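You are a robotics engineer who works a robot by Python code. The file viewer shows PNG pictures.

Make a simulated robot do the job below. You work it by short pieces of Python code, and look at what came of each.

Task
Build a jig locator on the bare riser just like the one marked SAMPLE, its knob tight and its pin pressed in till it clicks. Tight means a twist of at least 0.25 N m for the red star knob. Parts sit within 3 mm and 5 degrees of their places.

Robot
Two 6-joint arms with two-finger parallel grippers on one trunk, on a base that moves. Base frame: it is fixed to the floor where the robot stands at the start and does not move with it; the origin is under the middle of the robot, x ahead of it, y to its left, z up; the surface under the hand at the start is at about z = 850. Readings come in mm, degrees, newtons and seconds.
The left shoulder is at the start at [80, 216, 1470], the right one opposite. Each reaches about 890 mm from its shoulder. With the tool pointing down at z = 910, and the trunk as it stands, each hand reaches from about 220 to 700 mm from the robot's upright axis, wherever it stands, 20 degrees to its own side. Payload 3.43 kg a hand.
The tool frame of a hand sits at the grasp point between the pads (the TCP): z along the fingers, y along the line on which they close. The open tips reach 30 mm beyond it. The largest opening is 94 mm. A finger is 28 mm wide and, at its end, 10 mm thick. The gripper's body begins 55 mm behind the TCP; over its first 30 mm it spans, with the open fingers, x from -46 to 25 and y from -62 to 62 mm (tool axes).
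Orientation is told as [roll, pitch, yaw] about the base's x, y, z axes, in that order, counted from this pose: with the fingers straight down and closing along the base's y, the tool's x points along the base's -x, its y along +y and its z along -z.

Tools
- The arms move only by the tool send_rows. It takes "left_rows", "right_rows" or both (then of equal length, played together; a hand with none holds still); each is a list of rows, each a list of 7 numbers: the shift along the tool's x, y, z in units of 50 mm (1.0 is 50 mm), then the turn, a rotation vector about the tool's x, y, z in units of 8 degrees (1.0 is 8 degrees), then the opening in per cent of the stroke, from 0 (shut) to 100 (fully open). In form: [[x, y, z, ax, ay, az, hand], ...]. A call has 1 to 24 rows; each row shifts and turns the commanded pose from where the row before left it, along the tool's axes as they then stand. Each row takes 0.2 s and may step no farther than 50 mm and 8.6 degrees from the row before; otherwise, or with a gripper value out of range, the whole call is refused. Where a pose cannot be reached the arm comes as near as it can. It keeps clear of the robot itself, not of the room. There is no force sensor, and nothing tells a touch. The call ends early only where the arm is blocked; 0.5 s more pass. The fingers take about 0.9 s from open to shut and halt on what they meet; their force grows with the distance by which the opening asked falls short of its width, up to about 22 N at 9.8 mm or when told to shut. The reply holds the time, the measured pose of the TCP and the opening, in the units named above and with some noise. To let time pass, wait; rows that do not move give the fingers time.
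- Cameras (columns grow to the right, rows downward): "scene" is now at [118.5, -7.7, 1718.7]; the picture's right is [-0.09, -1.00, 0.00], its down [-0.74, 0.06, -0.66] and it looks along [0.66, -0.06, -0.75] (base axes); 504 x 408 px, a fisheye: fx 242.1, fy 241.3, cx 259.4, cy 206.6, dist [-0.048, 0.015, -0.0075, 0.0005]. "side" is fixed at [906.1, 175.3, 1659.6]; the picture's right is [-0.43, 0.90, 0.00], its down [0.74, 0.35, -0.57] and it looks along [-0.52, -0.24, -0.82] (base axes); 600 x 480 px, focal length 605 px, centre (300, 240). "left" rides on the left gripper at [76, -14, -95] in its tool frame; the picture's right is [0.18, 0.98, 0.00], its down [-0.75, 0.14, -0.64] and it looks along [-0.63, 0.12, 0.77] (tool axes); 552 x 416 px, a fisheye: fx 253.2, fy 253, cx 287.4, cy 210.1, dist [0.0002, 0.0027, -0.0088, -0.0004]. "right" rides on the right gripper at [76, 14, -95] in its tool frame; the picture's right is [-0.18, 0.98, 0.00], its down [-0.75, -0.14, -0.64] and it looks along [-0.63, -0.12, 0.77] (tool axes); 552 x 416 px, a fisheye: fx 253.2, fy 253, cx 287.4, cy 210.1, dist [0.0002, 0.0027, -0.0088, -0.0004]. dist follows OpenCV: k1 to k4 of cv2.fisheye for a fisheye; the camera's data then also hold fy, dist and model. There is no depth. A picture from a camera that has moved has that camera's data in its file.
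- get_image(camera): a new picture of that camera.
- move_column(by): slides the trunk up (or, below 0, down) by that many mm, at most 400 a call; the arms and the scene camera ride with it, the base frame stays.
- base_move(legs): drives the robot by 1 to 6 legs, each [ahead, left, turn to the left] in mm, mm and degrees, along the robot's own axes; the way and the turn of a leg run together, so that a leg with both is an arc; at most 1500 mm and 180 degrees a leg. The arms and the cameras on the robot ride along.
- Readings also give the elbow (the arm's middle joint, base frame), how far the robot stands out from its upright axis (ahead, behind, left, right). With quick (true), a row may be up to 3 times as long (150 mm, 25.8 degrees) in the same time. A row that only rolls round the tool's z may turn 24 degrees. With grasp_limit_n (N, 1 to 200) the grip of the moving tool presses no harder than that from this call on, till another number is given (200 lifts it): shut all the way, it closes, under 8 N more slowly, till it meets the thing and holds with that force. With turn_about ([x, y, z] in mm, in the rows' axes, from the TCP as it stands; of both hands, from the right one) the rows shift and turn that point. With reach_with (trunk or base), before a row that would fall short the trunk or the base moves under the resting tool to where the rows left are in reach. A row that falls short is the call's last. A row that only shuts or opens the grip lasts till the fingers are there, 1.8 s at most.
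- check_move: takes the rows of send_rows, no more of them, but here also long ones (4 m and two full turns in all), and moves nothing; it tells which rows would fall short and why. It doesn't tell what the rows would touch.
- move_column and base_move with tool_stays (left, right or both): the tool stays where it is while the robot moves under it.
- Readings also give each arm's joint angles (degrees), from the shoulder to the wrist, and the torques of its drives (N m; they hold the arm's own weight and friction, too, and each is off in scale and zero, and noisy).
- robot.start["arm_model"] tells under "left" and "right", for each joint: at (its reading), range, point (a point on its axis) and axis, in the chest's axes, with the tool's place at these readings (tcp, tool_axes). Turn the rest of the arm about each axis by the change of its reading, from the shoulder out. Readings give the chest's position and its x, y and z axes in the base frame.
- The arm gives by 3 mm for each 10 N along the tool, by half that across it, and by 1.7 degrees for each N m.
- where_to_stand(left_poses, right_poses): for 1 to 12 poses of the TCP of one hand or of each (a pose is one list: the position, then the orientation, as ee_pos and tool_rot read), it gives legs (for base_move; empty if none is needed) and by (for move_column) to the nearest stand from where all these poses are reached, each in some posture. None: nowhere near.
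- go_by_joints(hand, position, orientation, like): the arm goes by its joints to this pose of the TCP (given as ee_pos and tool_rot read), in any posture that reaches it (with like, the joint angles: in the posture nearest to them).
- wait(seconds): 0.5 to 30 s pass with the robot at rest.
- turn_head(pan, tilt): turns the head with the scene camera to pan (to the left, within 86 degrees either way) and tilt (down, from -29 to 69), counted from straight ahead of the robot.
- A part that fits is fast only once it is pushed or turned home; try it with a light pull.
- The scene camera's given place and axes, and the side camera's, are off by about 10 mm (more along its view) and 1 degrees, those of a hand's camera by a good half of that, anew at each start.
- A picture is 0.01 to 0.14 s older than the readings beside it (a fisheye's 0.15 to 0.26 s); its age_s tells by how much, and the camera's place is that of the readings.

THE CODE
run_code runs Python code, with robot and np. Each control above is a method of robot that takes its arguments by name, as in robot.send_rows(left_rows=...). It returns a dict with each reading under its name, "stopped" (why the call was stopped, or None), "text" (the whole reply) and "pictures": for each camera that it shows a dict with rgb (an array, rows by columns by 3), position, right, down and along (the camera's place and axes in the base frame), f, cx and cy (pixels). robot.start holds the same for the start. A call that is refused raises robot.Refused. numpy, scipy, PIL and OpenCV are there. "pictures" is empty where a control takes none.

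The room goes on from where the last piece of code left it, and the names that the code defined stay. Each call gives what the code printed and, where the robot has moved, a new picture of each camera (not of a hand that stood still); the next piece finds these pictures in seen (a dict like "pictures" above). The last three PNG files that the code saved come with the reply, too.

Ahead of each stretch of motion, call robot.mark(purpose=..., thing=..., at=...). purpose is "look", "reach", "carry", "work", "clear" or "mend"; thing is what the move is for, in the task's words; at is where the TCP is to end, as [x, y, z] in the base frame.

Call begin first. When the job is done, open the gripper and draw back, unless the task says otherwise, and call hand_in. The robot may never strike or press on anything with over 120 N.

Request:
begin()

```text
The code runs in /workdir/runs/start0.
t: 0.0
left_ee_pos: [445.9, 112.8, 999.9]
left_tool_rot: [-0.1, 0.1, 0.0]
left_grip_width: 94.0
left_joint angles: [-15.5, 5.9, 0.0, 107.5, 0.0, -113.4, 15.5]
left_joint torques: [0.15, 11.62, 0.67, 6.38, -0.05, -0.05, -0.05]
left_elbow: [150.8, 197.3, 1112.7]
right_ee_pos: [440.8, -294.9, 998.7]
right_tool_rot: [0.1, -0.1, 0.0]
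right_grip_width: 94.2
right_joint angles: [12.4, 4.3, 0.0, 109.4, 0.0, -113.7, -12.4]
right_joint torques: [-0.34, 9.74, -0.29, 6.14, 0.02, -0.02, -0.07]
right_elbow: [143.7, -228.5, 1110.2]
trunk travel left (down, up): [-801.0, 39.0]
robot x, y, heading: [0.6, -0.4, 0.1]
stands out: [495.0, 332.0, 304.0, 357.0]
chest position: [-0.3, 0.3, 1469.5]
chest axes: [[1.0, 0.0, -0.0002], [0.0, 1.0, 0.0], [0.0002, 0.0, 1.0]]
head pan, tilt: [-4.9, 48.3]
at 0 s; pictures: scene, right, left, side
```

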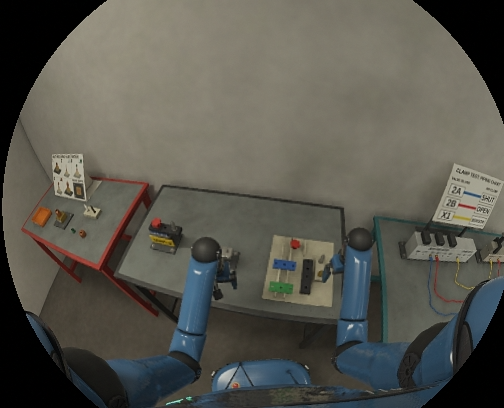

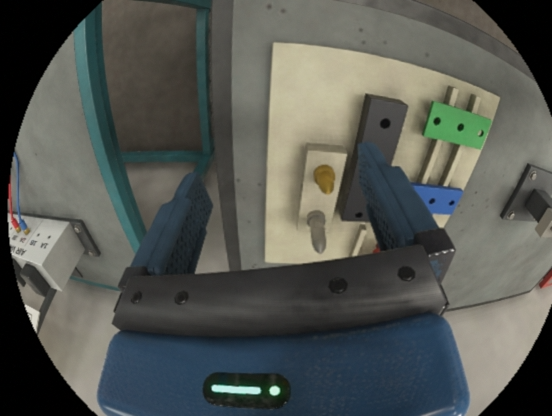

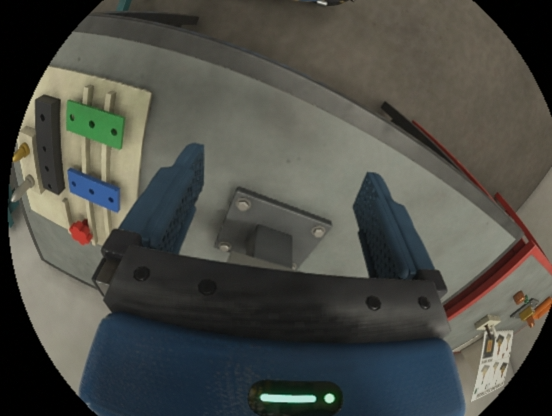

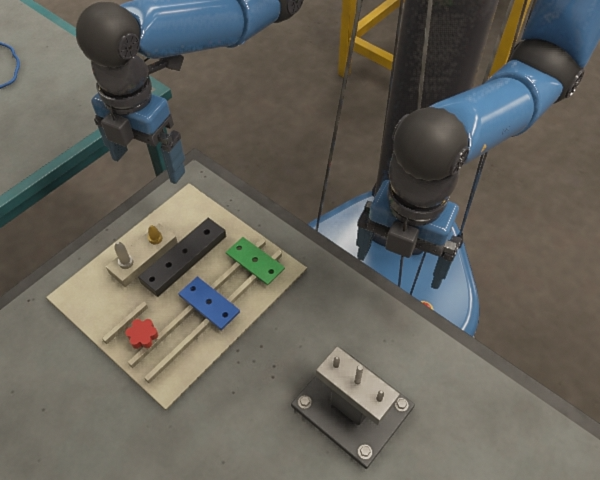

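```python
from PIL import Image
import cv2, json
print(robot.start.keys())
P0=robot.start['pictures']
for k,v in P0.items():
    print(k,{a:(b if a!='rgb' else b.shape) for a,b in v.items()})
def crop(im,box,s,name):
    x0,y0,x1,y1=box
    Image.fromarray(im[y0:y1,x0:x1]).resize((int((x1-x0)*s),int((y1-y0)*s)),Image.BICUBIC).save(name)
crop(P0['scene']['rgb'],(110,170,360,330),5,'a.png')
crop(P0['side']['rgb'],(30,170,330,420),4,'b.png')
crop(P0['side']['rgb'],(270,320,440,480),6,'c.png')
print(robot.start['arm_model'])
```

```text
dict_keys(['stopped', 'text', 't', 'left_ee_pos', 'left_tool_rot', 'left_grip_width', 'left_joint angles', 'left_joint torques', 'left_elbow', 'right_ee_pos', 'right_tool_rot', 'right_grip_width', 'right_joint angles', 'right_joint torques', 'right_elbow', 'trunk travel left (down, up)', 'robot x, y, heading', 'stands out', 'chest position', 'chest axes', 'head pan, tilt', 'pictures', 'arm_model'])
scene {'position': array([ 118.5,   -7.7, 1718.7]), 'right': array([-0.0858, -0.9963,  0.    ]), 'down': array([-0.7443,  0.0641, -0.6648]), 'along': array([ 0.6623, -0.057 , -0.747 ]), 'f': 242.1, 'cx': 259.4, 'cy': 206.6, 'fy': 241.3, 'dist': array([-0.048 ,  0.015 , -0.0075,  0.0005]), 'model': 'fisheye', 'age_s': 0.245, 'rgb': (408, 504, 3)}
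right {'position': array([ 364.9, -281.3, 1095.1]), 'right': array([ 1.843e-01,  9.829e-01, -5.000e-04]), 'down': array([ 0.7533, -0.141 ,  0.6423]), 'along': array([ 0.6313, -0.1188, -0.7664]), 'f': 253.2, 'cx': 287.4, 'cy': 210.1, 'fy': 253.0, 'dist': array([ 0.0002,  0.0027, -0.0088, -0.0004]), 'model': 'fisheye', 'age_s': 0.226, 'rgb': (416, 552, 3)}
left {'position': array([ 370.3,   99.1, 1095.7]), 'right': array([-1.856e-01,  9.826e-01,  3.000e-04]), 'down': array([0.7534, 0.1421, 0.642 ]), 'along': array([ 0.6308,  0.1195, -0.7667]), 'f': 253.2, 'cx': 287.4, 'cy': 210.1, 'fy': 253.0, 'dist': array([ 0.0002,  0.0027, -0.0088, -0.0004]), 'model': 'fisheye', 'age_s': 0.191, 'rgb': (416, 552, 3)}
side {'position': array([ 906.1,  175.3, 1659.6]), 'right': array([-0.4291,  0.9033,  0.    ]), 'down': array([ 0.7416,  0.3522, -0.571 ]), 'along': array([-0.5157, -0.245 , -0.821 ]), 'f': 605.0, 'cx': 300.0, 'cy': 240.0, 'age_s': 0.034, 'rgb': (480, 600, 3)}
{'left': {'at': [-15.54, 5.92, 0.0, 107.46, 0.0, -113.38, 15.53], 'range': [[-107.0, 107.0], [-66.0, 124.0], [0.0, 0.0], [2.0, 147.0], [-164.0, 164.0], [-115.0, 115.0], [-172.0, 172.0]], 'point': [[79.7, 215.7, 102.1], [79.7, 215.7, 0.2], [90.6, 212.7, -107.9], [151.3, 195.8, -356.5], [255.3, 166.9, -350.1], [446.2, 113.8, -264.3], [446.3, 113.8, -334.3]], 'axis': [[-0.0002, 0.0, 1.0], [-0.2678, -0.9635, 0.0], [0.0, 0.0, 0.0], [-0.2678, -0.9635, 0.0], [-0.8843, 0.2458, -0.3971], [-0.2678, -0.9635, -0.0001], [-0.0002, 0.0, 1.0]], 'slides': [False, False, False, False, False, False, False], 'tcp': [446.3, 113.8, -469.3], 'tool_axes': [[-1.0, 0.0, -0.0002], [0.0, 1.0, 0.0], [0.0002, 0.0, -1.0]]}, 'right': {'at': [12.43, 4.3, 0.0, 109.44, 0.0, -113.74, -12.43], 'range': [[-107.0, 107.0], [-66.0, 124.0], [0.0, 0.0], [2.0, 147.0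], [-164.0, 164.0], [-115.0, 115.0], [-172.0, 172.0]], 'point': [[79.7, -215.6, 102.1], [79.7, -215.6, 0.2], [87.7, -217.3, -108.2], [142.4, -229.4, -358.4], [247.8, -252.6, -351.4], [440.8, -295.1, -264.4], [440.8, -295.1, -334.4]], 'axis': [[0.0002, 0.0, -1.0], [-0.2152, -0.9766, 0.0], [0.0, 0.0, 0.0], [-0.2152, -0.9766, 0.0], [0.8939, -0.197, 0.4028], [-0.2152, -0.9766, 0.0], [0.0001, -0.0001, -1.0]], 'slides': [False, False, False, False, False, False, False], 'tcp': [440.8, -295.2, -469.4], 'tool_axes': [[-1.0, 0.0, -0.0001], [0.0, 1.0, -0.0001], [0.0001, -0.0001, -1.0]]}}
at 0 s; pictures: a.png, b.png, c.png
```

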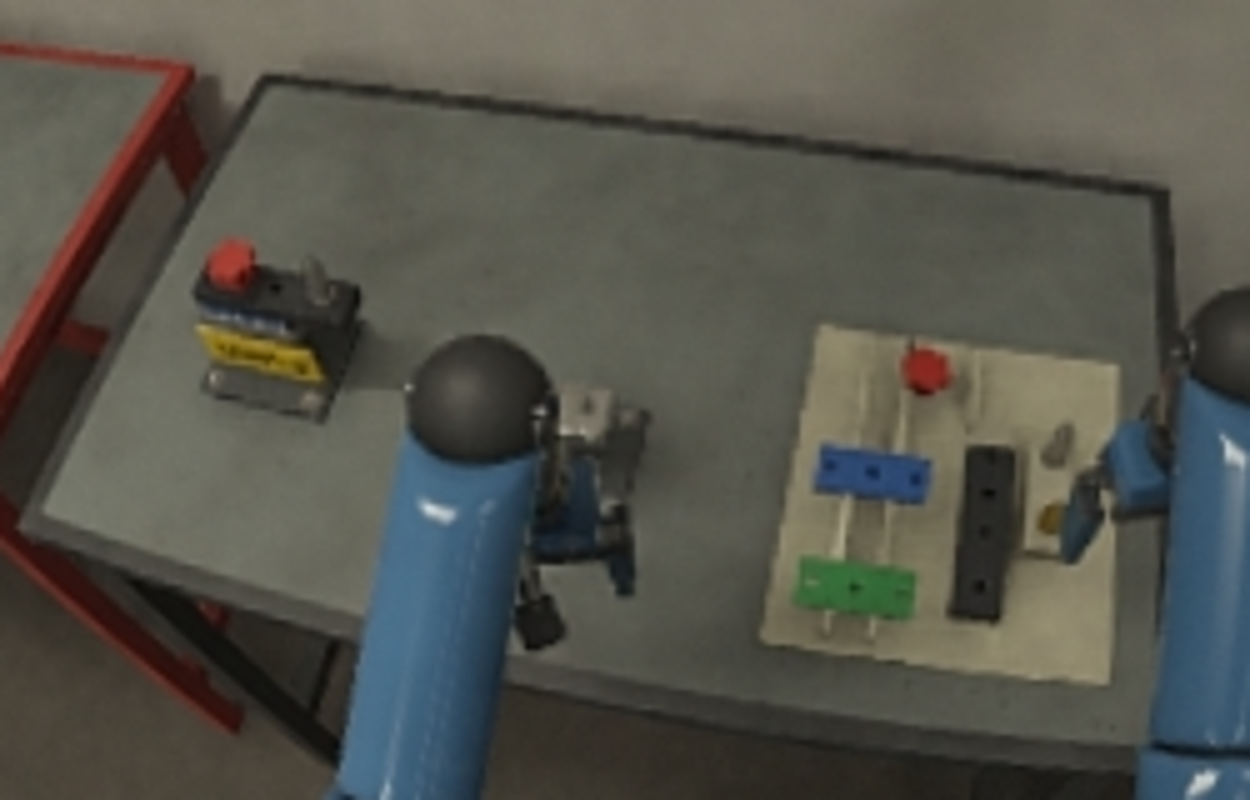

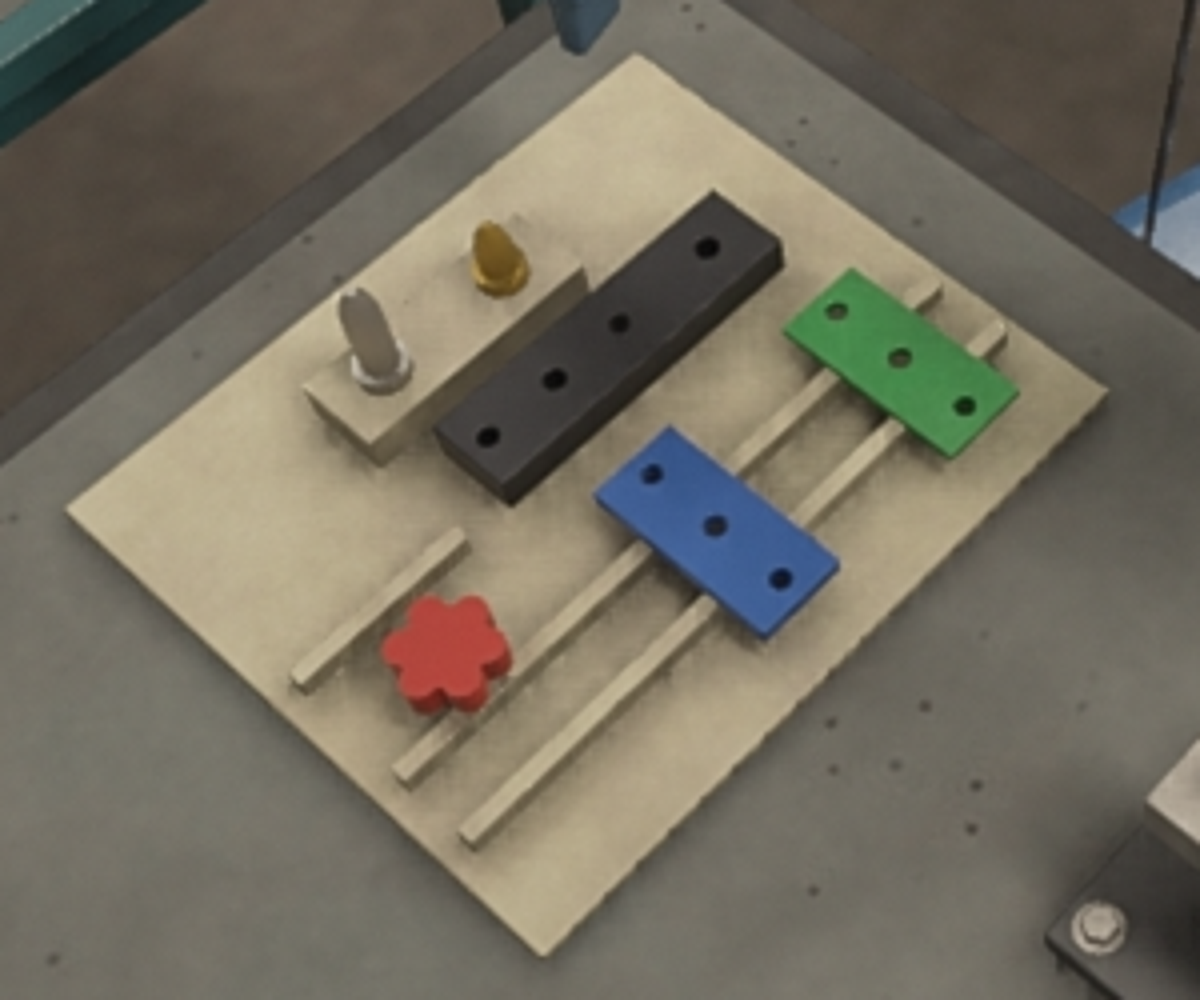

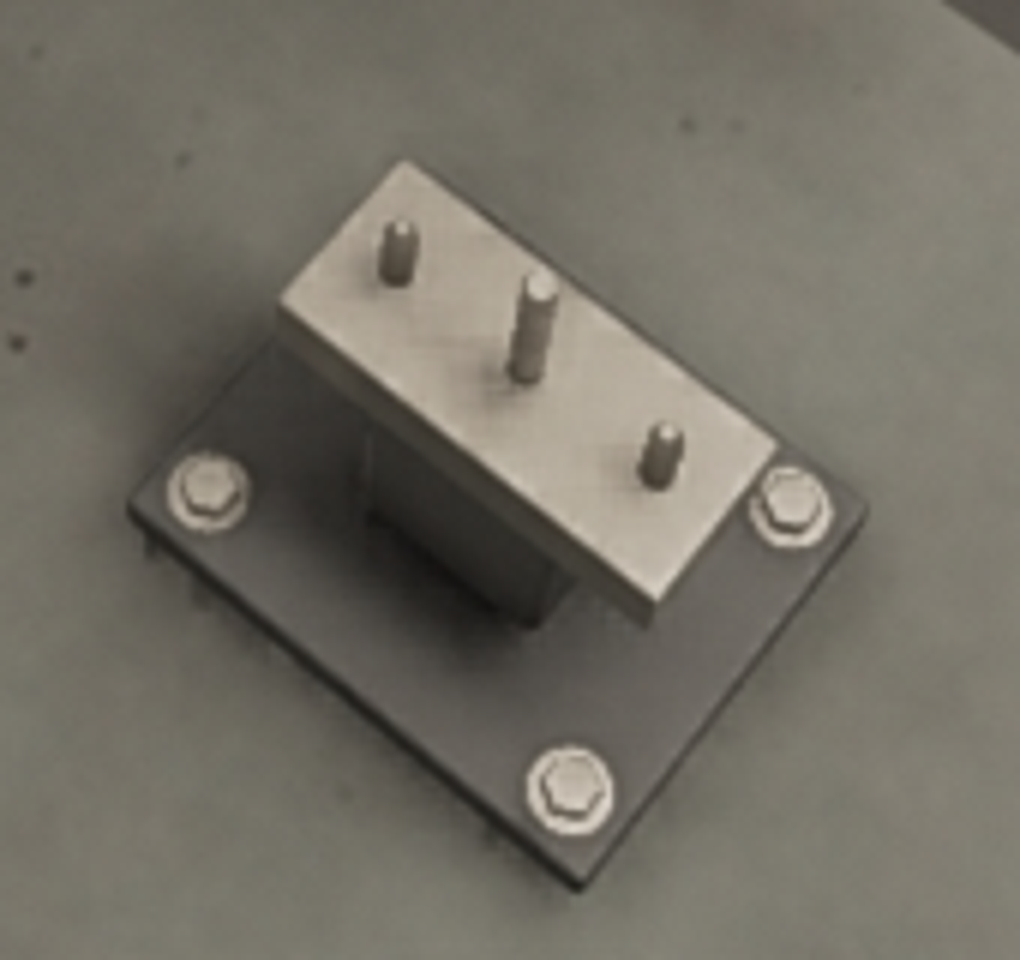

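```python
from scipy.spatial.transform import Rotation as Rot
from scipy.optimize import least_squares
def grab(cam,n=6):
    ims=[];p=None
    for i in range(n):
        r=robot.get_image(camera=cam); p=r['pictures'][cam]; ims.append(p['rgb'].astype(float))
    q=dict(p); q['rgb']=np.clip(np.mean(ims,0),0,255).astype(np.uint8); q['read']={k:v for k,v in r.items() if k not in('pictures','text')}
    return q
def ray(c,u,v):
    x=(u-c['cx'])/c['f']; y=(v-c['cy'])/c.get('fy',c['f'])
    if c.get('model')=='fisheye':
        rd=np.hypot(x,y); k=c['dist']; th=rd
        for i in range(20):
            th=rd/(1+k[0]*th**2+k[1]*th**4+k[2]*th**6+k[3]*th**8)
        d=np.array([x/rd*np.sin(th),y/rd*np.sin(th),np.cos(th)]) if rd>1e-9 else np.array([0,0,1.])
    else:
        d=np.array([x,y,1.]); d/=np.linalg.norm(d)
    return d[0]*c['right']+d[1]*c['down']+d[2]*c['along']
def proj(c,P):
    P=np.atleast_2d(np.array(P,float))-c['position']
    x=P@c['right'];y=P@c['down'];z=P@c['along']
    if c.get('model')=='fisheye':
        r=np.hypot(x,y)+1e-12; th=np.arctan2(r,z);k=c['dist']
        rd=th*(1+k[0]*th**2+k[1]*th**4+k[2]*th**6+k[3]*th**8)
        return np.c_[c['cx']+c['f']*rd*x/r,c['cy']+c['fy']*rd*y/r]
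    return np.c_[c['cx']+c['f']*x/z,c['cy']+c['f']*y/z]
def onz(c,u,v,z):
    d=ray(c,u,v); return c['position']+d*(z-c['position'][2])/d[2]
def tri(obs):
    A=np.zeros((3,3));b=np.zeros(3)
    for c,u,v in obs:
        d=ray(c,u,v);M=np.eye(3)-np.outer(d,d);A+=M;b+=M@c['position']
    X=np.linalg.solve(A,b)
    return X,[np.round(proj(c,X)[0]-[u,v],1) for c,u,v in obs]
np.set_printoptions(precision=2,suppress=True)
S0={k:grab(k,8) for k in ['scene','side','left','right']}
print(S0['scene']['read']['t'])
crop(S0['scene']['rgb'],(140,210,195,260),18,'a.png')
crop(S0['right']['rgb'],(270,70,510,270),5,'b.png')
crop(S0['left']['rgb'],(0,70,180,270),5,'c.png')
```

```text
Traceback (most recent call last):
  File "code2", line 38, in <module>
    print(S0['scene']['read']['t'])
          ~~~~~~~~~~~~~~~~~~~^^^^^
KeyError: 't'
at 0 s; pictures: none, as the robot has not moved
```

```python
print(S0['scene']['read'])
crop(S0['scene']['rgb'],(140,210,195,260),18,'a.png')
crop(S0['right']['rgb'],(270,70,510,270),5,'b.png')
crop(S0['left']['rgb'],(0,70,180,270),5,'c.png')
```

```text
{'stopped': None, 'taken': ''}
at 0 s; pictures: a.png, b.png, c.png
```

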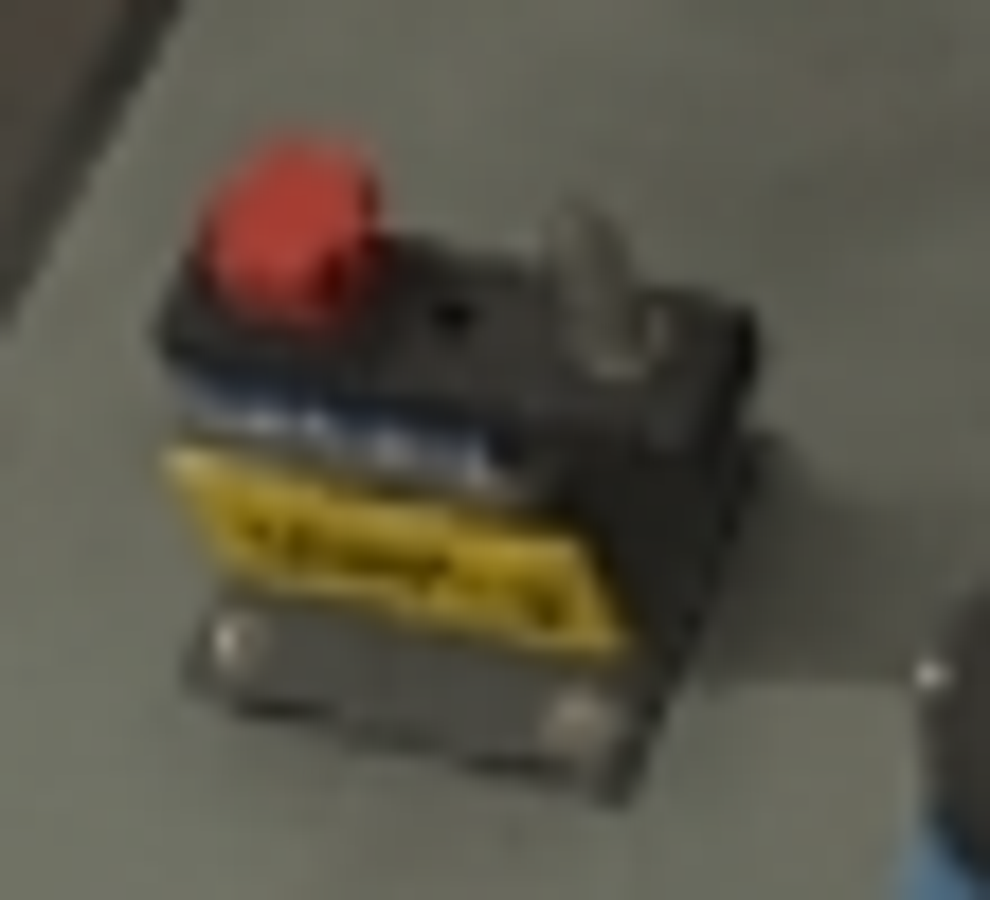

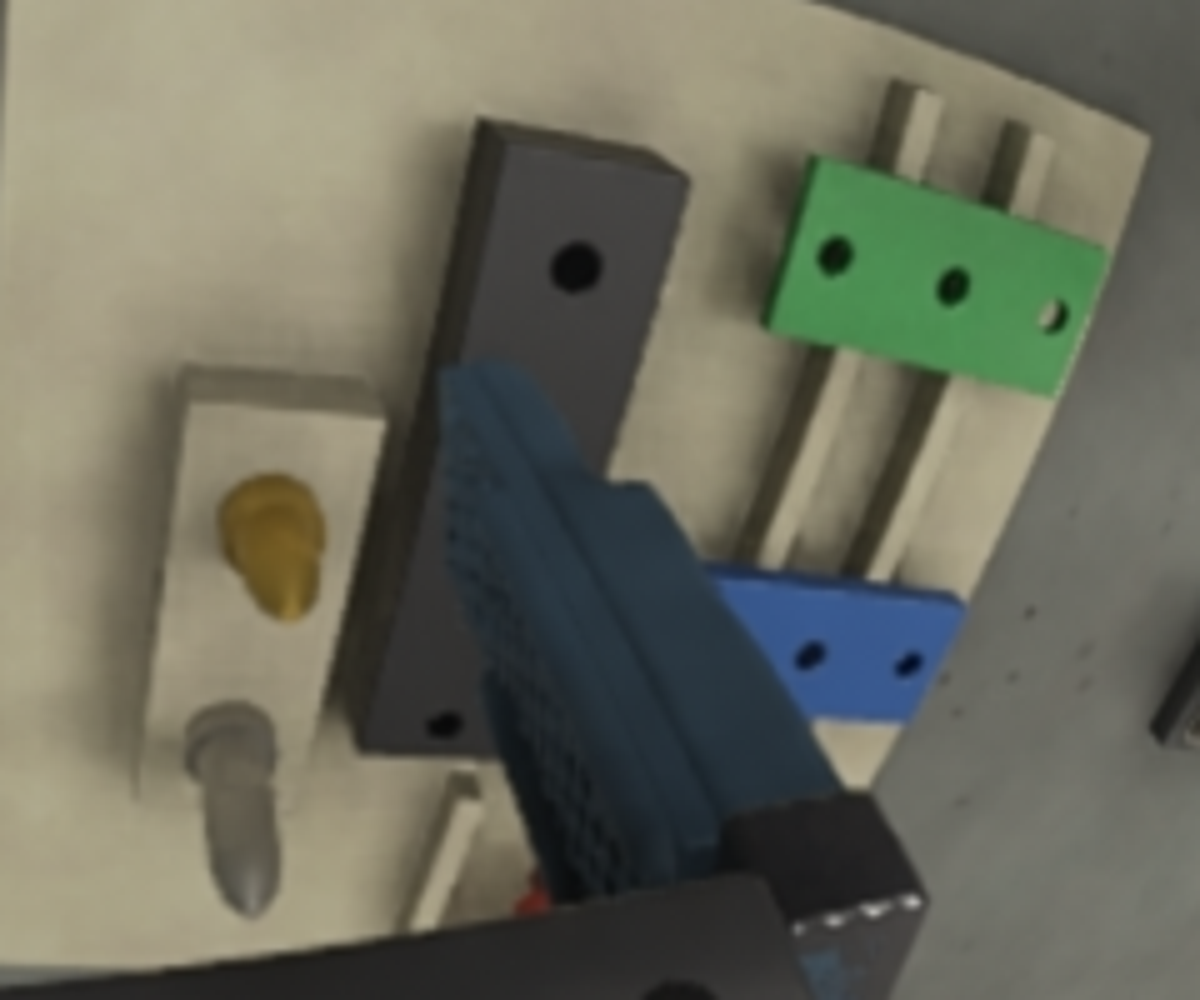

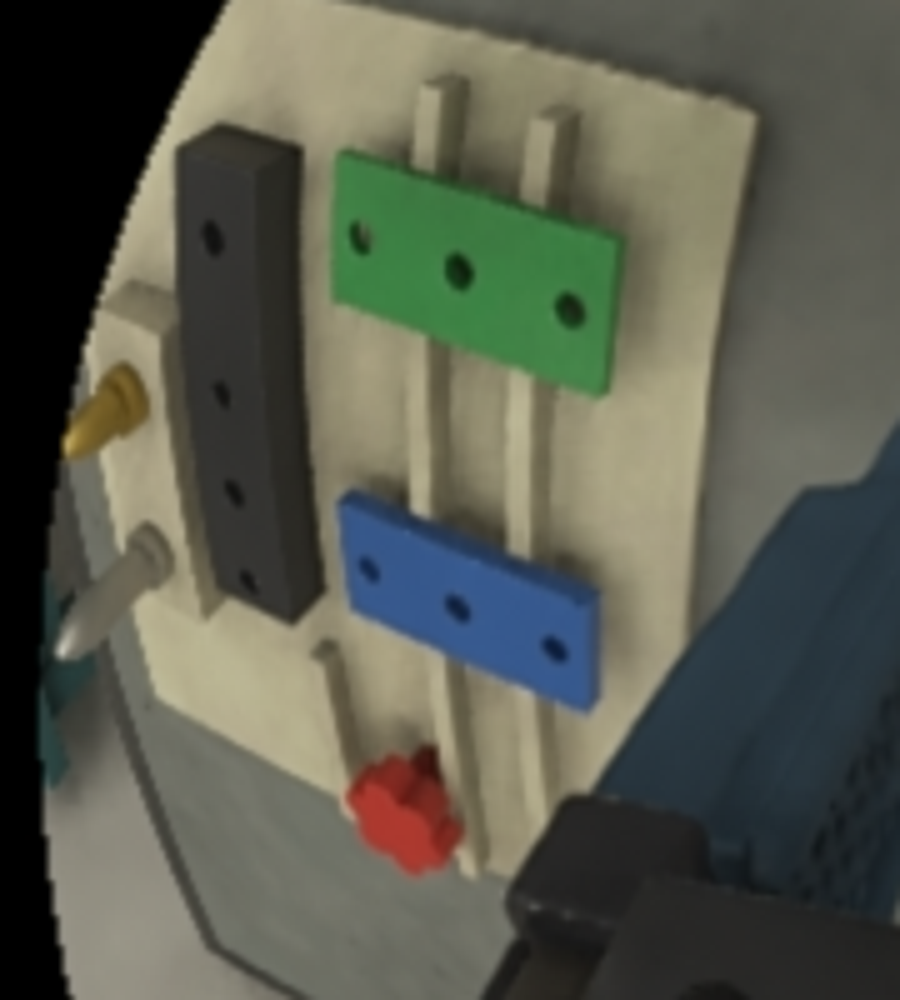

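```python
def uv(o,s,X,Y): return (o[0]+(X+0.5)/s-0.5,o[1]+(Y+0.5)/s-0.5)
OB={}
def add(cam,o,s,d):
    for k,(X,Y) in d.items(): OB.setdefault(k,[]).append((cam,)+uv(o,s,X,Y))
add('side',(30,170),4,dict(G1=(836,311),G2=(900,357),G3=(965,405),B1=(652,473),B2=(715,525),B3=(780,578),K1=(707,246),K2=(620,323),K3=(554,378),K4=(488,436),ST=(355,293),BT=(489,224),KN=(447,648),M1=(637,55),M2=(1108,390),M3=(543,956),M4=(66,511)))
add('right',(270,70),5,dict(G1=(834,256),G2=(953,286),G3=(1052,316),B2=(809,655),B3=(908,664),K1=(576,266),K4=(444,723),ST=(252,910),BT=(292,612),M2=(1150,135)))
add('left',(0,70),5,dict(G1=(361,237),G2=(458,271),G3=(569,310),B1=(369,569),B2=(457,607),B3=(554,648),K1=(212,238),K2=(222,394),K3=(233,492),K4=(247,579),ST=(62,652),BT=(68,450),KN=(402,822),M2=(758,115)))
add('scene',(110,170),5,dict(G1=(901,593),G2=(855,587),G3=(811,581),B1=(915,479),B2=(872,472),B3=(829,465),K1=(980,586),K2=(985,531),K3=(988,492),K4=(991,455),KN=(926,368),M1=(1108,684),M2=(762,638),M3=(821,325),M4=(1119,366)))
for k,o in OB.items():
    print(k,*tri([(S0[c],u,v) for c,u,v in o]))
for n,(X,Y),z in [('knob',(290,225),1000),('bolt1',(235,640),860),('bolt2',(578,720),860)]:
    print(n,onz(S0['scene'],*uv((140,210),18,X,Y),z))
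crop(S0['left']['rgb'],(200,170,360,290),7,'a.png')
crop(S0['right']['rgb'],(470,140,552,260),8,'b.png')
crop(S0['side']['rgb'],(280,335,425,475),7,'c.png')
```

```text
G1 [ 460.72 -145.6   865.11] [array([-0.8, -0.9]), array([-3.2, -2. ]), array([-1.5, -3.6]), array([-1.8, -1.5])]
G2 [ 469.34 -112.07  865.59] [array([-0.7, -0.8]), array([-2.5, -1.6]), array([-1.6, -3.9]), array([-1.7, -1.5])]
G3 [478.11 -79.29 865.29] [array([-0.8, -0.8]), array([-2. , -1.5]), array([-1.9, -4.3]), array([-1.7, -1.5])]
B1 [ 557.68 -172.77  866.22] [array([-1.5, -0.3]), array([-1.5, -5.2]), array([-1.4, -1.4])]
B2 [ 566.57 -137.73  869.49] [array([-0.5, -1. ]), array([-1.7, -1.1]), array([-1.9, -3.7]), array([-1.7, -1.5])]
B3 [ 575.58 -104.62  869.73] [array([-0.3, -1. ]), array([-1.5, -0.7]), array([-2. , -3.6]), array([-1.6, -1.4])]
K1 [ 457.4  -206.37  868.41] [array([-0.9, -0.7]), array([-3.5, -2. ]), array([-1.1, -3.4]), array([-1.8, -1.5])]
K2 [ 504.11 -221.22  865.08] [array([-2. , -0.3]), array([-0.8, -4.9]), array([-1.3, -1.2])]
K3 [ 537.58 -229.82  866.13] [array([-1.8, -0.3]), array([-1. , -4.4]), array([-1.2, -1.2])]
K4 [ 570.36 -235.92  869.45] [array([-0.7, -1. ]), array([-2.4, -1.2]), array([-1.3, -2.8]), array([-1.7, -1.3])]
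ST [ 565.74 -283.57  925.77] [array([-0.8,  0.5]), array([1.3, 0.1]), array([-0.5, -0.7])]
BT [ 507.52 -268.24  903.93] [array([-0.5,  1.2]), array([ 1.2, -0.2]), array([-1. , -0.7])]
KN [ 655.57 -196.01  876.38] [array([-1.1, -0.1]), array([-2.4, -4.2]), array([-1.5, -1.3])]
M1 [ 362.42 -303.93  835.61] [array([-1.3, -0.5]), array([-0.6,  0.3])]
M2 [438.46 -37.09 847.31] [array([-1.1, -0.5]), array([-2.2, -0.8]), array([-3.1, -3.6]), array([-2.1, -0.9])]
M3 [ 727.24 -120.87  836.1 ] [array([-2.6, -0.8]), array([-0.8,  0.4])]
M4 [ 655.74 -385.21  833.54] [array([-1.6, -0.6]), array([-0.5,  0.3])]
knob [ 708.3   362.03 1000.  ]
bolt1 [689.6  424.95 860.  ]
bolt2 [663.47 327.23 860.  ]
at 0 s; pictures: a.png, b.png, c.png
```

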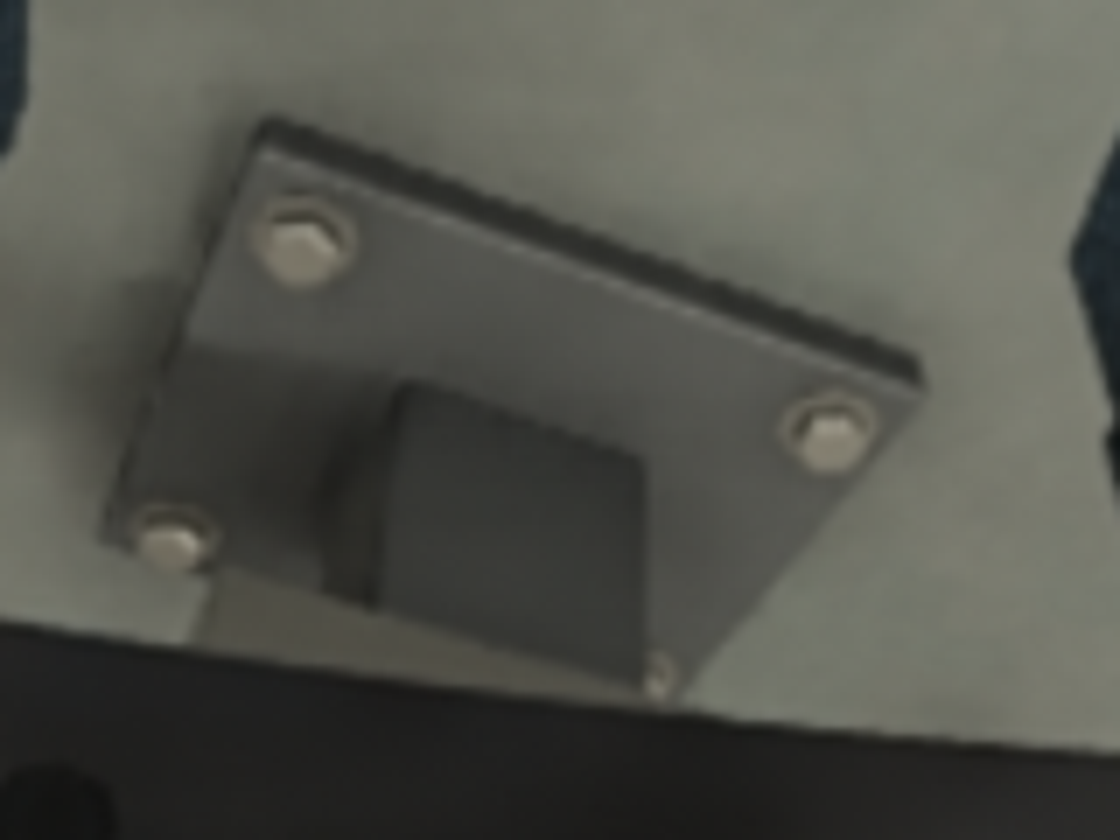

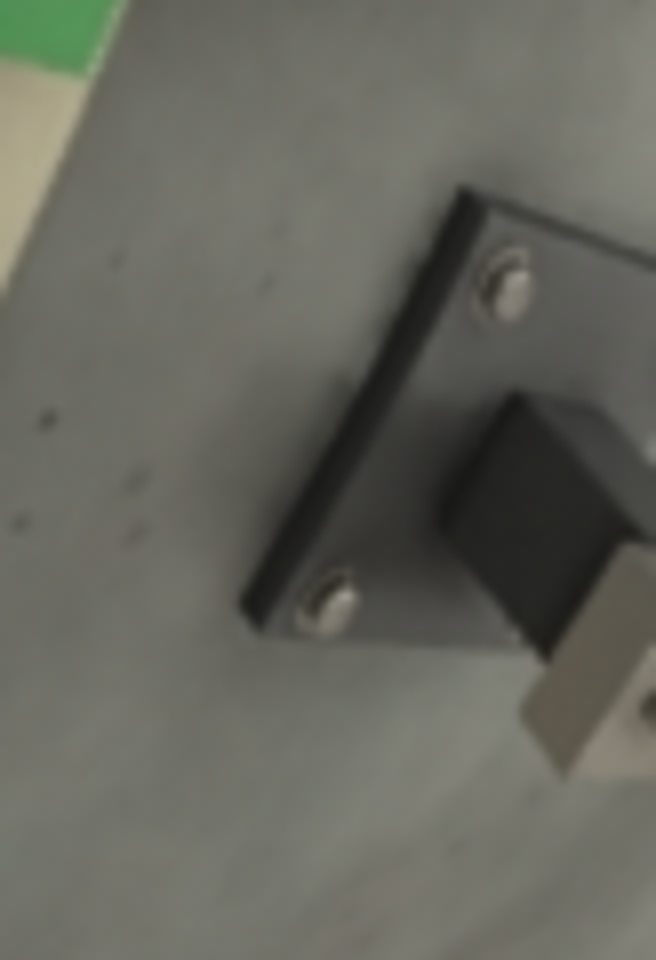

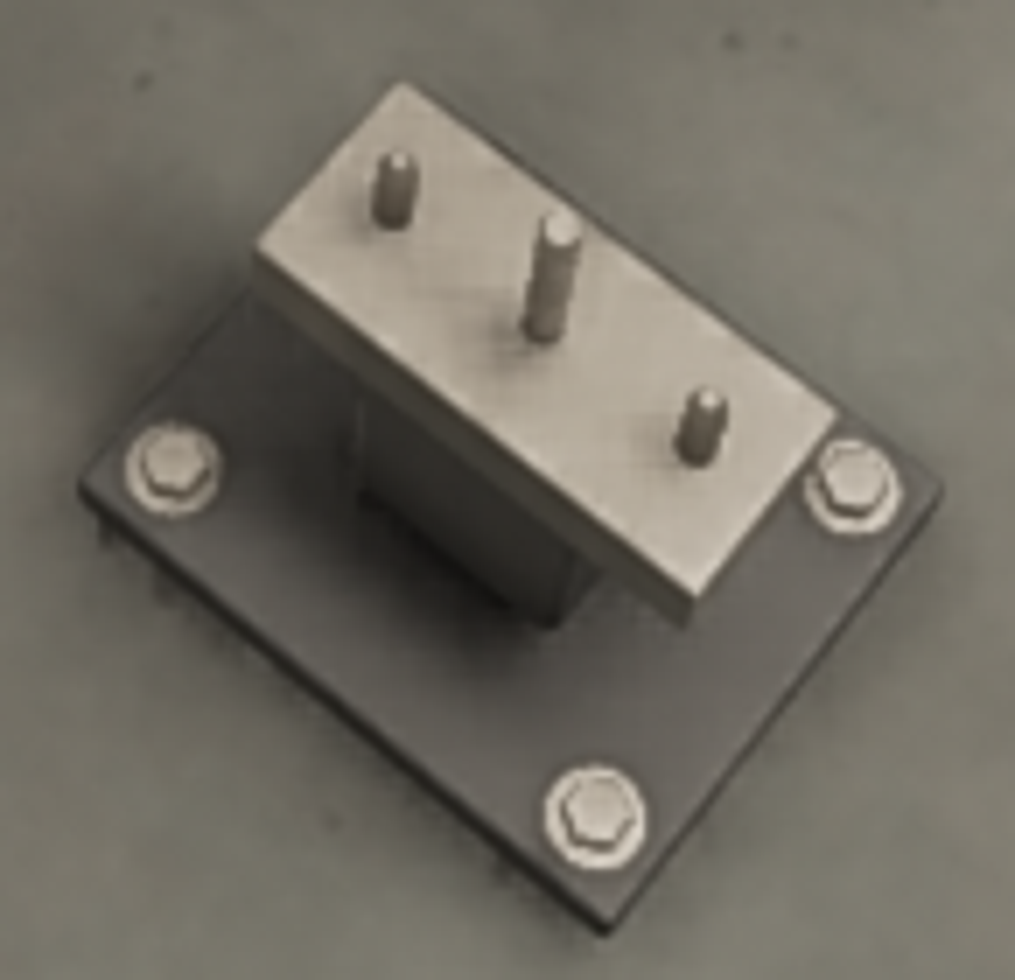

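```python
add('side',(280,335),7,dict(RB=(853,483),RC=(174,464),RD=(598,814),T1=(402,80),T2=(836,414),T3=(694,597),T4=(256,245)))
add('left',(200,170),7,dict(RA=(301,253),RB=(832,443),RC=(172,548)))
add('right',(470,140),8,dict(RA=(510,291),RC=(333,605),T4=(565,778)))
add('scene',(110,170),5,dict(RC=(635,418)))
def adj(c,p):
    q=dict(c); Rc=np.c_[c['right'],c['down'],c['along']]
    Rn=Rc@Rot.from_rotvec(np.radians(p[3:])).as_matrix()
    q['position']=c['position']+Rc@p[:3]; q['right'],q['down'],q['along']=Rn.T
    return q
cams=['scene','side','left','right']
sig={'scene':[8,8,14,.7,.7,.7],'side':[8,8,14,.7,.7,.7],'left':[3.5,3.5,5,.4,.4,.4],'right':[3.5,3.5,5,.4,.4,.4]}
names=[k for k in OB if len(OB[k])>1]
X0=np.array([tri([(S0[c],u,v) for c,u,v in OB[k]])[0] for k in names])
def res(x):
    C={c:adj(S0[c],x[6*i:6*i+6]) for i,c in enumerate(cams)}
    X=dict(zip(names,x[24:].reshape(-1,3)))
    r=[x[6*i:6*i+6]/sig[c] for i,c in enumerate(cams)]
    for k in names:
        for c,u,v in OB[k]: r.append((proj(C[c],X[k])[0]-[u,v])/(0.3 if k not in('KN','ST','BT') else 1))
    for g in [['G1','G2','G3'],['B1','B2','B3'],['K1','K2','K3','K4'],['M1','M2','M3','M4'],['RA','RB','RC']]:
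        z=np.array([X[k][2] for k in g]); r.append((z-z.mean())/0.1)
    return np.concatenate(r)
s=least_squares(res,np.r_[np.zeros(24),X0.ravel()])
CP={c:s.x[6*i:6*i+6] for i,c in enumerate(cams)}; print(CP, np.sqrt(np.mean(s.fun**2)))
X=dict(zip(names,s.x[24:].reshape(-1,3)))
for k in names: print(k,X[k])
C0={c:adj(S0[c],CP[c]) for c in cams}
zt=X['T4'][2]
for k in ['T1','T2','T3','T4']:
    o=[a for a in OB[k] if a[0]=='side'][0]; print(k,onz(C0['side'],o[1],o[2],zt))
for k,p in dict(D1=(394,215),S=(543,330),D2=(696,452)).items(): print(k,onz(C0['side'],*uv((280,335),7,*p),zt))
for n,(a,b),z in [('knob',(290,225),zt+55),('bolt1',(235,640),X['RA'][2]),('bolt2',(578,720),X['RA'][2]),('pinb',(615,340),zt+26),('hole',(452,315),zt+26)]:
    print(n,onz(C0['scene'],*uv((140,210),18,a,b),z))
```

```text
{'scene': array([ 1.  , -6.18, -3.88,  0.19, -0.77, -0.13]), 'side': array([ 3.03,  1.04, -1.38,  0.17, -0.14, -0.04]), 'left': array([-1.51, -1.22,  1.17,  0.41, -0.33, -0.21]), 'right': array([ 1.13, -0.25, -1.24, -0.14, -0.05,  0.29])} 0.5052366519003787
G1 [ 462.16 -142.14  869.77]
G2 [ 470.67 -109.15  869.8 ]
G3 [479.38 -76.53 869.77]
B1 [ 558.72 -167.64  872.99]
B2 [ 567.57 -135.    872.97]
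B3 [ 576.36 -102.19  872.97]
K1 [ 458.78 -202.63  873.14]
K2 [ 505.63 -214.7   873.14]
K3 [ 538.56 -224.    873.14]
K4 [ 571.11 -232.62  873.12]
ST [ 564.18 -283.62  927.51]
BT [ 506.05 -268.13  906.37]
KN [ 655.84 -191.36  881.79]
M1 [ 370.3  -293.67  851.63]
M2 [439.43 -34.06 851.65]
M3 [ 728.94 -111.1   851.65]
M4 [ 659.91 -370.99  851.64]
RB [587.92 177.45 863.2 ]
RC [641.17  57.21 863.22]
T4 [622.17  64.52 936.54]
RA [561.29  78.19 863.22]
T1 [581.    75.43 936.54]
T2 [606.93 170.43 936.54]
T3 [648.33 159.64 936.54]
T4 [622.24  64.51 936.54]
D1 [606.15  84.78 936.54]
S [614.81 117.66 936.54]
D2 [624.07 150.58 936.54]
knob [726.43 384.17 991.54]
bolt1 [696.83 441.91 863.22]
bolt2 [670.87 342.44 863.22]
pinb [711.1  307.85 962.54]
hole [720.62 350.86 962.54]
at 0 s; pictures: none, as the robot has not moved
```

```python
from scipy.spatial.transform import Slerp
R0=np.diag([-1.,1,-1])
def Rof(rpy): return Rot.from_euler('xyz',rpy,degrees=True).as_matrix()@R0
def rpyof(R): return Rot.from_matrix(R@R0.T).as_euler('xyz',degrees=True)
AM=robot.start['arm_model']
def fk(h,q,chest):
    m=AM[h]; R=np.eye(3); t=np.zeros(3); pts=[]
    for i in range(7):
        a=np.array(m['axis'][i]); p=np.array(m['point'][i]); pts.append(R@p+t+chest)
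        if np.linalg.norm(a)<.5: continue
        Ri=Rot.from_rotvec(a/np.linalg.norm(a)*np.radians(q[i]-m['at'][i])).as_matrix()
        t=R@(p-Ri@p)+t; R=R@Ri
    return R@np.array(m['tcp'])+t+chest, R@np.array(m['tool_axes']).T, pts
def ik(h,p,R,cz,q0=None):
    m=AM[h]; q0=np.array(m['at'] if q0 is None else q0,float); idx=[0,1,3,4,5,6]
    def f(x):
        q=q0.copy(); q[idx]=x; pp,RR,_=fk(h,q,np.array([0,0,cz]))
        return np.r_[pp-p,200*Rot.from_matrix(RR@R.T).as_rotvec()]
    s=least_squares(f,q0[idx]); q=q0.copy(); q[idx]=s.x
    return q,np.linalg.norm(s.fun)
# nominal hand camera mounts
MOUNT={}
for h in ['left','right']:
    c=P0[h]; R=Rof(robot.start[h+'_tool_rot']); p=np.array(robot.start[h+'_ee_pos'])
    MOUNT[h]=(R.T@(c['position']-p),R.T@np.c_[c['right'],c['down'],c['along']]); print(h,MOUNT[h])
def handcam(h,p,R):
    c={k:v for k,v in P0[h].items() if k!='rgb'}; c['position']=np.array(p)+R@MOUNT[h][0]; c['right'],c['down'],c['along']=(R@MOUNT[h][1]).T; return c
U=np.array([np.sin(np.radians(15)),np.cos(np.radians(15)),0]); V=np.array([U[1],-U[0],0]); Z=np.array([0,0,1.])
for cz in [1420,1400,1380,1360]:
    print(cz)
    for n,p,y in [('plate',(567,-135,896),75),('plate up',(575,-110,970),75),('bar',(512,-216,886),-15),('bar up',(530,-190,960),0),('pin',(564,-283,925),-15),('pinup',(570,-260,975),-15),('knob',(656,-191,895),-15),('riser lo',(615,118,965),75),('riser hi',(615,118,1030),75),('pin set',(593,38,1010),0)]:
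        q,e=ik('right',np.array(p,float),Rof([0,0,y]),cz); print('  ',n,q.round(0),round(e,1))
```

```text
left (array([ 75.77, -13.87, -95.64]), array([[ 0.19, -0.75, -0.63],
       [ 0.98,  0.14,  0.12],
       [-0.  , -0.64,  0.77]]))
right (array([ 75.73,  13.77, -96.51]), array([[-0.18, -0.75, -0.63],
       [ 0.98, -0.14, -0.12],
       [ 0.  , -0.64,  0.77]]))
1420
   plate [ -9.  23.   0.  74.   0. -97. -66.] 0.0
   plate up [ -12.   26.    0.   82.    0. -108.  -63.] 0.0
   bar [   0.   12.    0.   87.    0. -100.   15.] 0.0
   bar up [  -3.   17.    0.   94.    0. -111.    3.] 0.0
   pin [   8.   22.    0.   80.    0. -102.    7.] 0.0
   pinup [   5.   24.    0.   86.    0. -110.   10.] 0.0
   knob [ -2.  41.   0.  43.   0. -84.  17.] 0.0
   riser lo [-32.  56.   0.  27.   0. -83. -43.] 0.0
   riser hi [-32.  53.   0.  45.   0. -97. -43.] 0.0
   pin set [ -26.   39.    0.   67.    0. -106.   26.] 0.0
1400
   plate [  -9.   23.    0.   77.    0. -100.  -66.] 0.0
   plate up [ -12.   27.    0.   84.    0. -111.  -63.] 0.0
   bar [   0.   13.    0.   91.    0. -103.   15.] 0.0
   bar up [  -3.   18.    0.   97.    0. -115.    3.] 0.0
   pin [   8.   23.    0.   83.    0. -106.    7.] 0.0
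   pinup [   5.   25.    0.   89.    0. -114.   10.] 0.0
   knob [ -2.  40.   0.  49.   0. -88.  17.] 0.0
   riser lo [-32.  54.   0.  35.   0. -88. -43.] 0.0
   riser hi [ -32.   53.    0.   48.    0. -101.  -43.] 0.0
   pin set [ -26.   40.    0.   69.    0. -109.   26.] 0.0
1380
   plate [  -9.   23.    0.   81.    0. -104.  -66.] 0.0
   plate up [ -12.   28.    0.   87.    0. -114.  -63.] 0.0
   bar [   0.   13.    0.   94.    0. -107.   15.] 0.0
   bar up [  -3.   19.    0.   99.    0. -118.    3.] 0.0
   pin [   8.   23.    0.   86.    0. -109.    7.] 0.0
   pinup [   5.   26.    0.   91.    0. -117.   10.] 0.0
   knob [ -2.  39.   0.  53.   0. -93.  17.] 0.0
   riser lo [-32.  53.   0.  40.   0. -93. -43.] 0.0
   riser hi [ -32.   54.    0.   50.    0. -104.  -43.] 0.0
   pin set [ -26.   41.    0.   71.    0. -112.   26.] 0.0
1360
   plate [  -9.   24.    0.   83.    0. -107.  -66.] 0.0
   plate up [ -12.   29.    0.   89.    0. -118.  -63.] 0.0
   bar [   0.   14.    0.   96.    0. -110.   15.] 0.0
   bar up [  -3.   20.    0.  101.    0. -121.    3.] 0.0
   pin [   8.   24.    0.   88.    0. -112.    7.] 0.0
   pinup [   5.   27.    0.   93.    0. -120.   10.] 0.0
   knob [ -2.  39.   0.  57.   0. -96.  17.] 0.0
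   riser lo [-32.  53.   0.  44.   0. -97. -43.] 0.0
   riser hi [ -32.   54.    0.   52.    0. -107.  -43.] 0.0
   pin set [ -26.   42.    0.   73.    0. -115.   26.] 0.0
at 0 s; pictures: none, as the robot has not moved
```

```python
from PIL import ImageDraw
def boxpts(c,du,dv,z0,z1):
    return np.array([[*(np.array(c[:2])+a*U[:2]+b*V[:2]),z] for a in du for b in dv for z in (z0,z1)])
ims=[]
for p,rpy in [((590,320,1030),(0,-45,-20)),((600,340,1050),(0,-50,-15)),((580,330,1060),(0,-45,-25)),((560,320,1040),(0,-50,-25))]:
    R=Rof(rpy); c=handcam('left',p,R); print(c['position'],c['along'],ik('left',np.array(p,float),R,1470),ik('left',np.array(p,float),R,1390))
    im=Image.fromarray(S0['left']['rgb']); d=ImageDraw.Draw(im)
    for cen,col in [((615,118),'yellow'),((726,384),'red')]:
        for u,v in np.r_[proj(c,boxpts(cen,(-100,50),(-20,20),936,966)),proj(c,[[*cen,995]])]: d.ellipse([u-2,v-2,u+2,v+2],fill=col)
    ims.append(np.array(im))
Image.fromarray(np.vstack([np.hstack(ims[:2]),np.hstack(ims[2:])])).save('a.png')
crop(S0['right']['rgb'],(100,120,480,320),3,'b.png')
crop(S0['side']['rgb'],(340,170,480,300),7,'c.png')
```

```text
[ 471.36  348.42 1044.05] [ 0.97 -0.22 -0.09] (array([ 22.35,   8.46,   0.  ,  98.57,  29.88, -73.  , -42.35]), np.float64(5.098607636550193e-13)) (array([ 22.35,  12.2 ,   0.  , 108.63,  28.56, -85.07, -35.49]), np.float64(1.2559980098260716e-13))
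[ 478.6   358.17 1053.44] [ 0.99 -0.14 -0.01] (array([ 24.1 ,   8.56,   0.  ,  99.69,  31.23, -68.71, -40.01]), np.float64(3.283252805586148e-13)) (array([ 24.1 ,  12.56,   0.  , 109.48,  29.32, -80.64, -32.81]), np.float64(1.7839740791744503e-13))
[ 464.29  368.66 1074.05] [ 0.95 -0.31 -0.09] (array([ 25.44,  10.14,   0.  , 101.9 ,  33.47, -81.26, -46.31]), np.float64(3.3626950939644435e-13)) (array([ 25.44,  14.92,   0.  , 110.79,  33.08, -92.71, -38.81]), np.float64(9.624367031555218e-13))
[ 443.6   358.98 1043.44] [ 0.95 -0.31 -0.01] (array([ 26.78,   4.36,   0.  , 103.1 ,  38.54, -74.99, -50.89]), np.float64(2.9099312044011495e-12)) (array([ 26.78,   8.25,   0.  , 113.33,  37.1 , -86.17, -42.13]), np.float64(4.587747224307192e-12))
at 0 s; pictures: a.png, b.png, c.png
```

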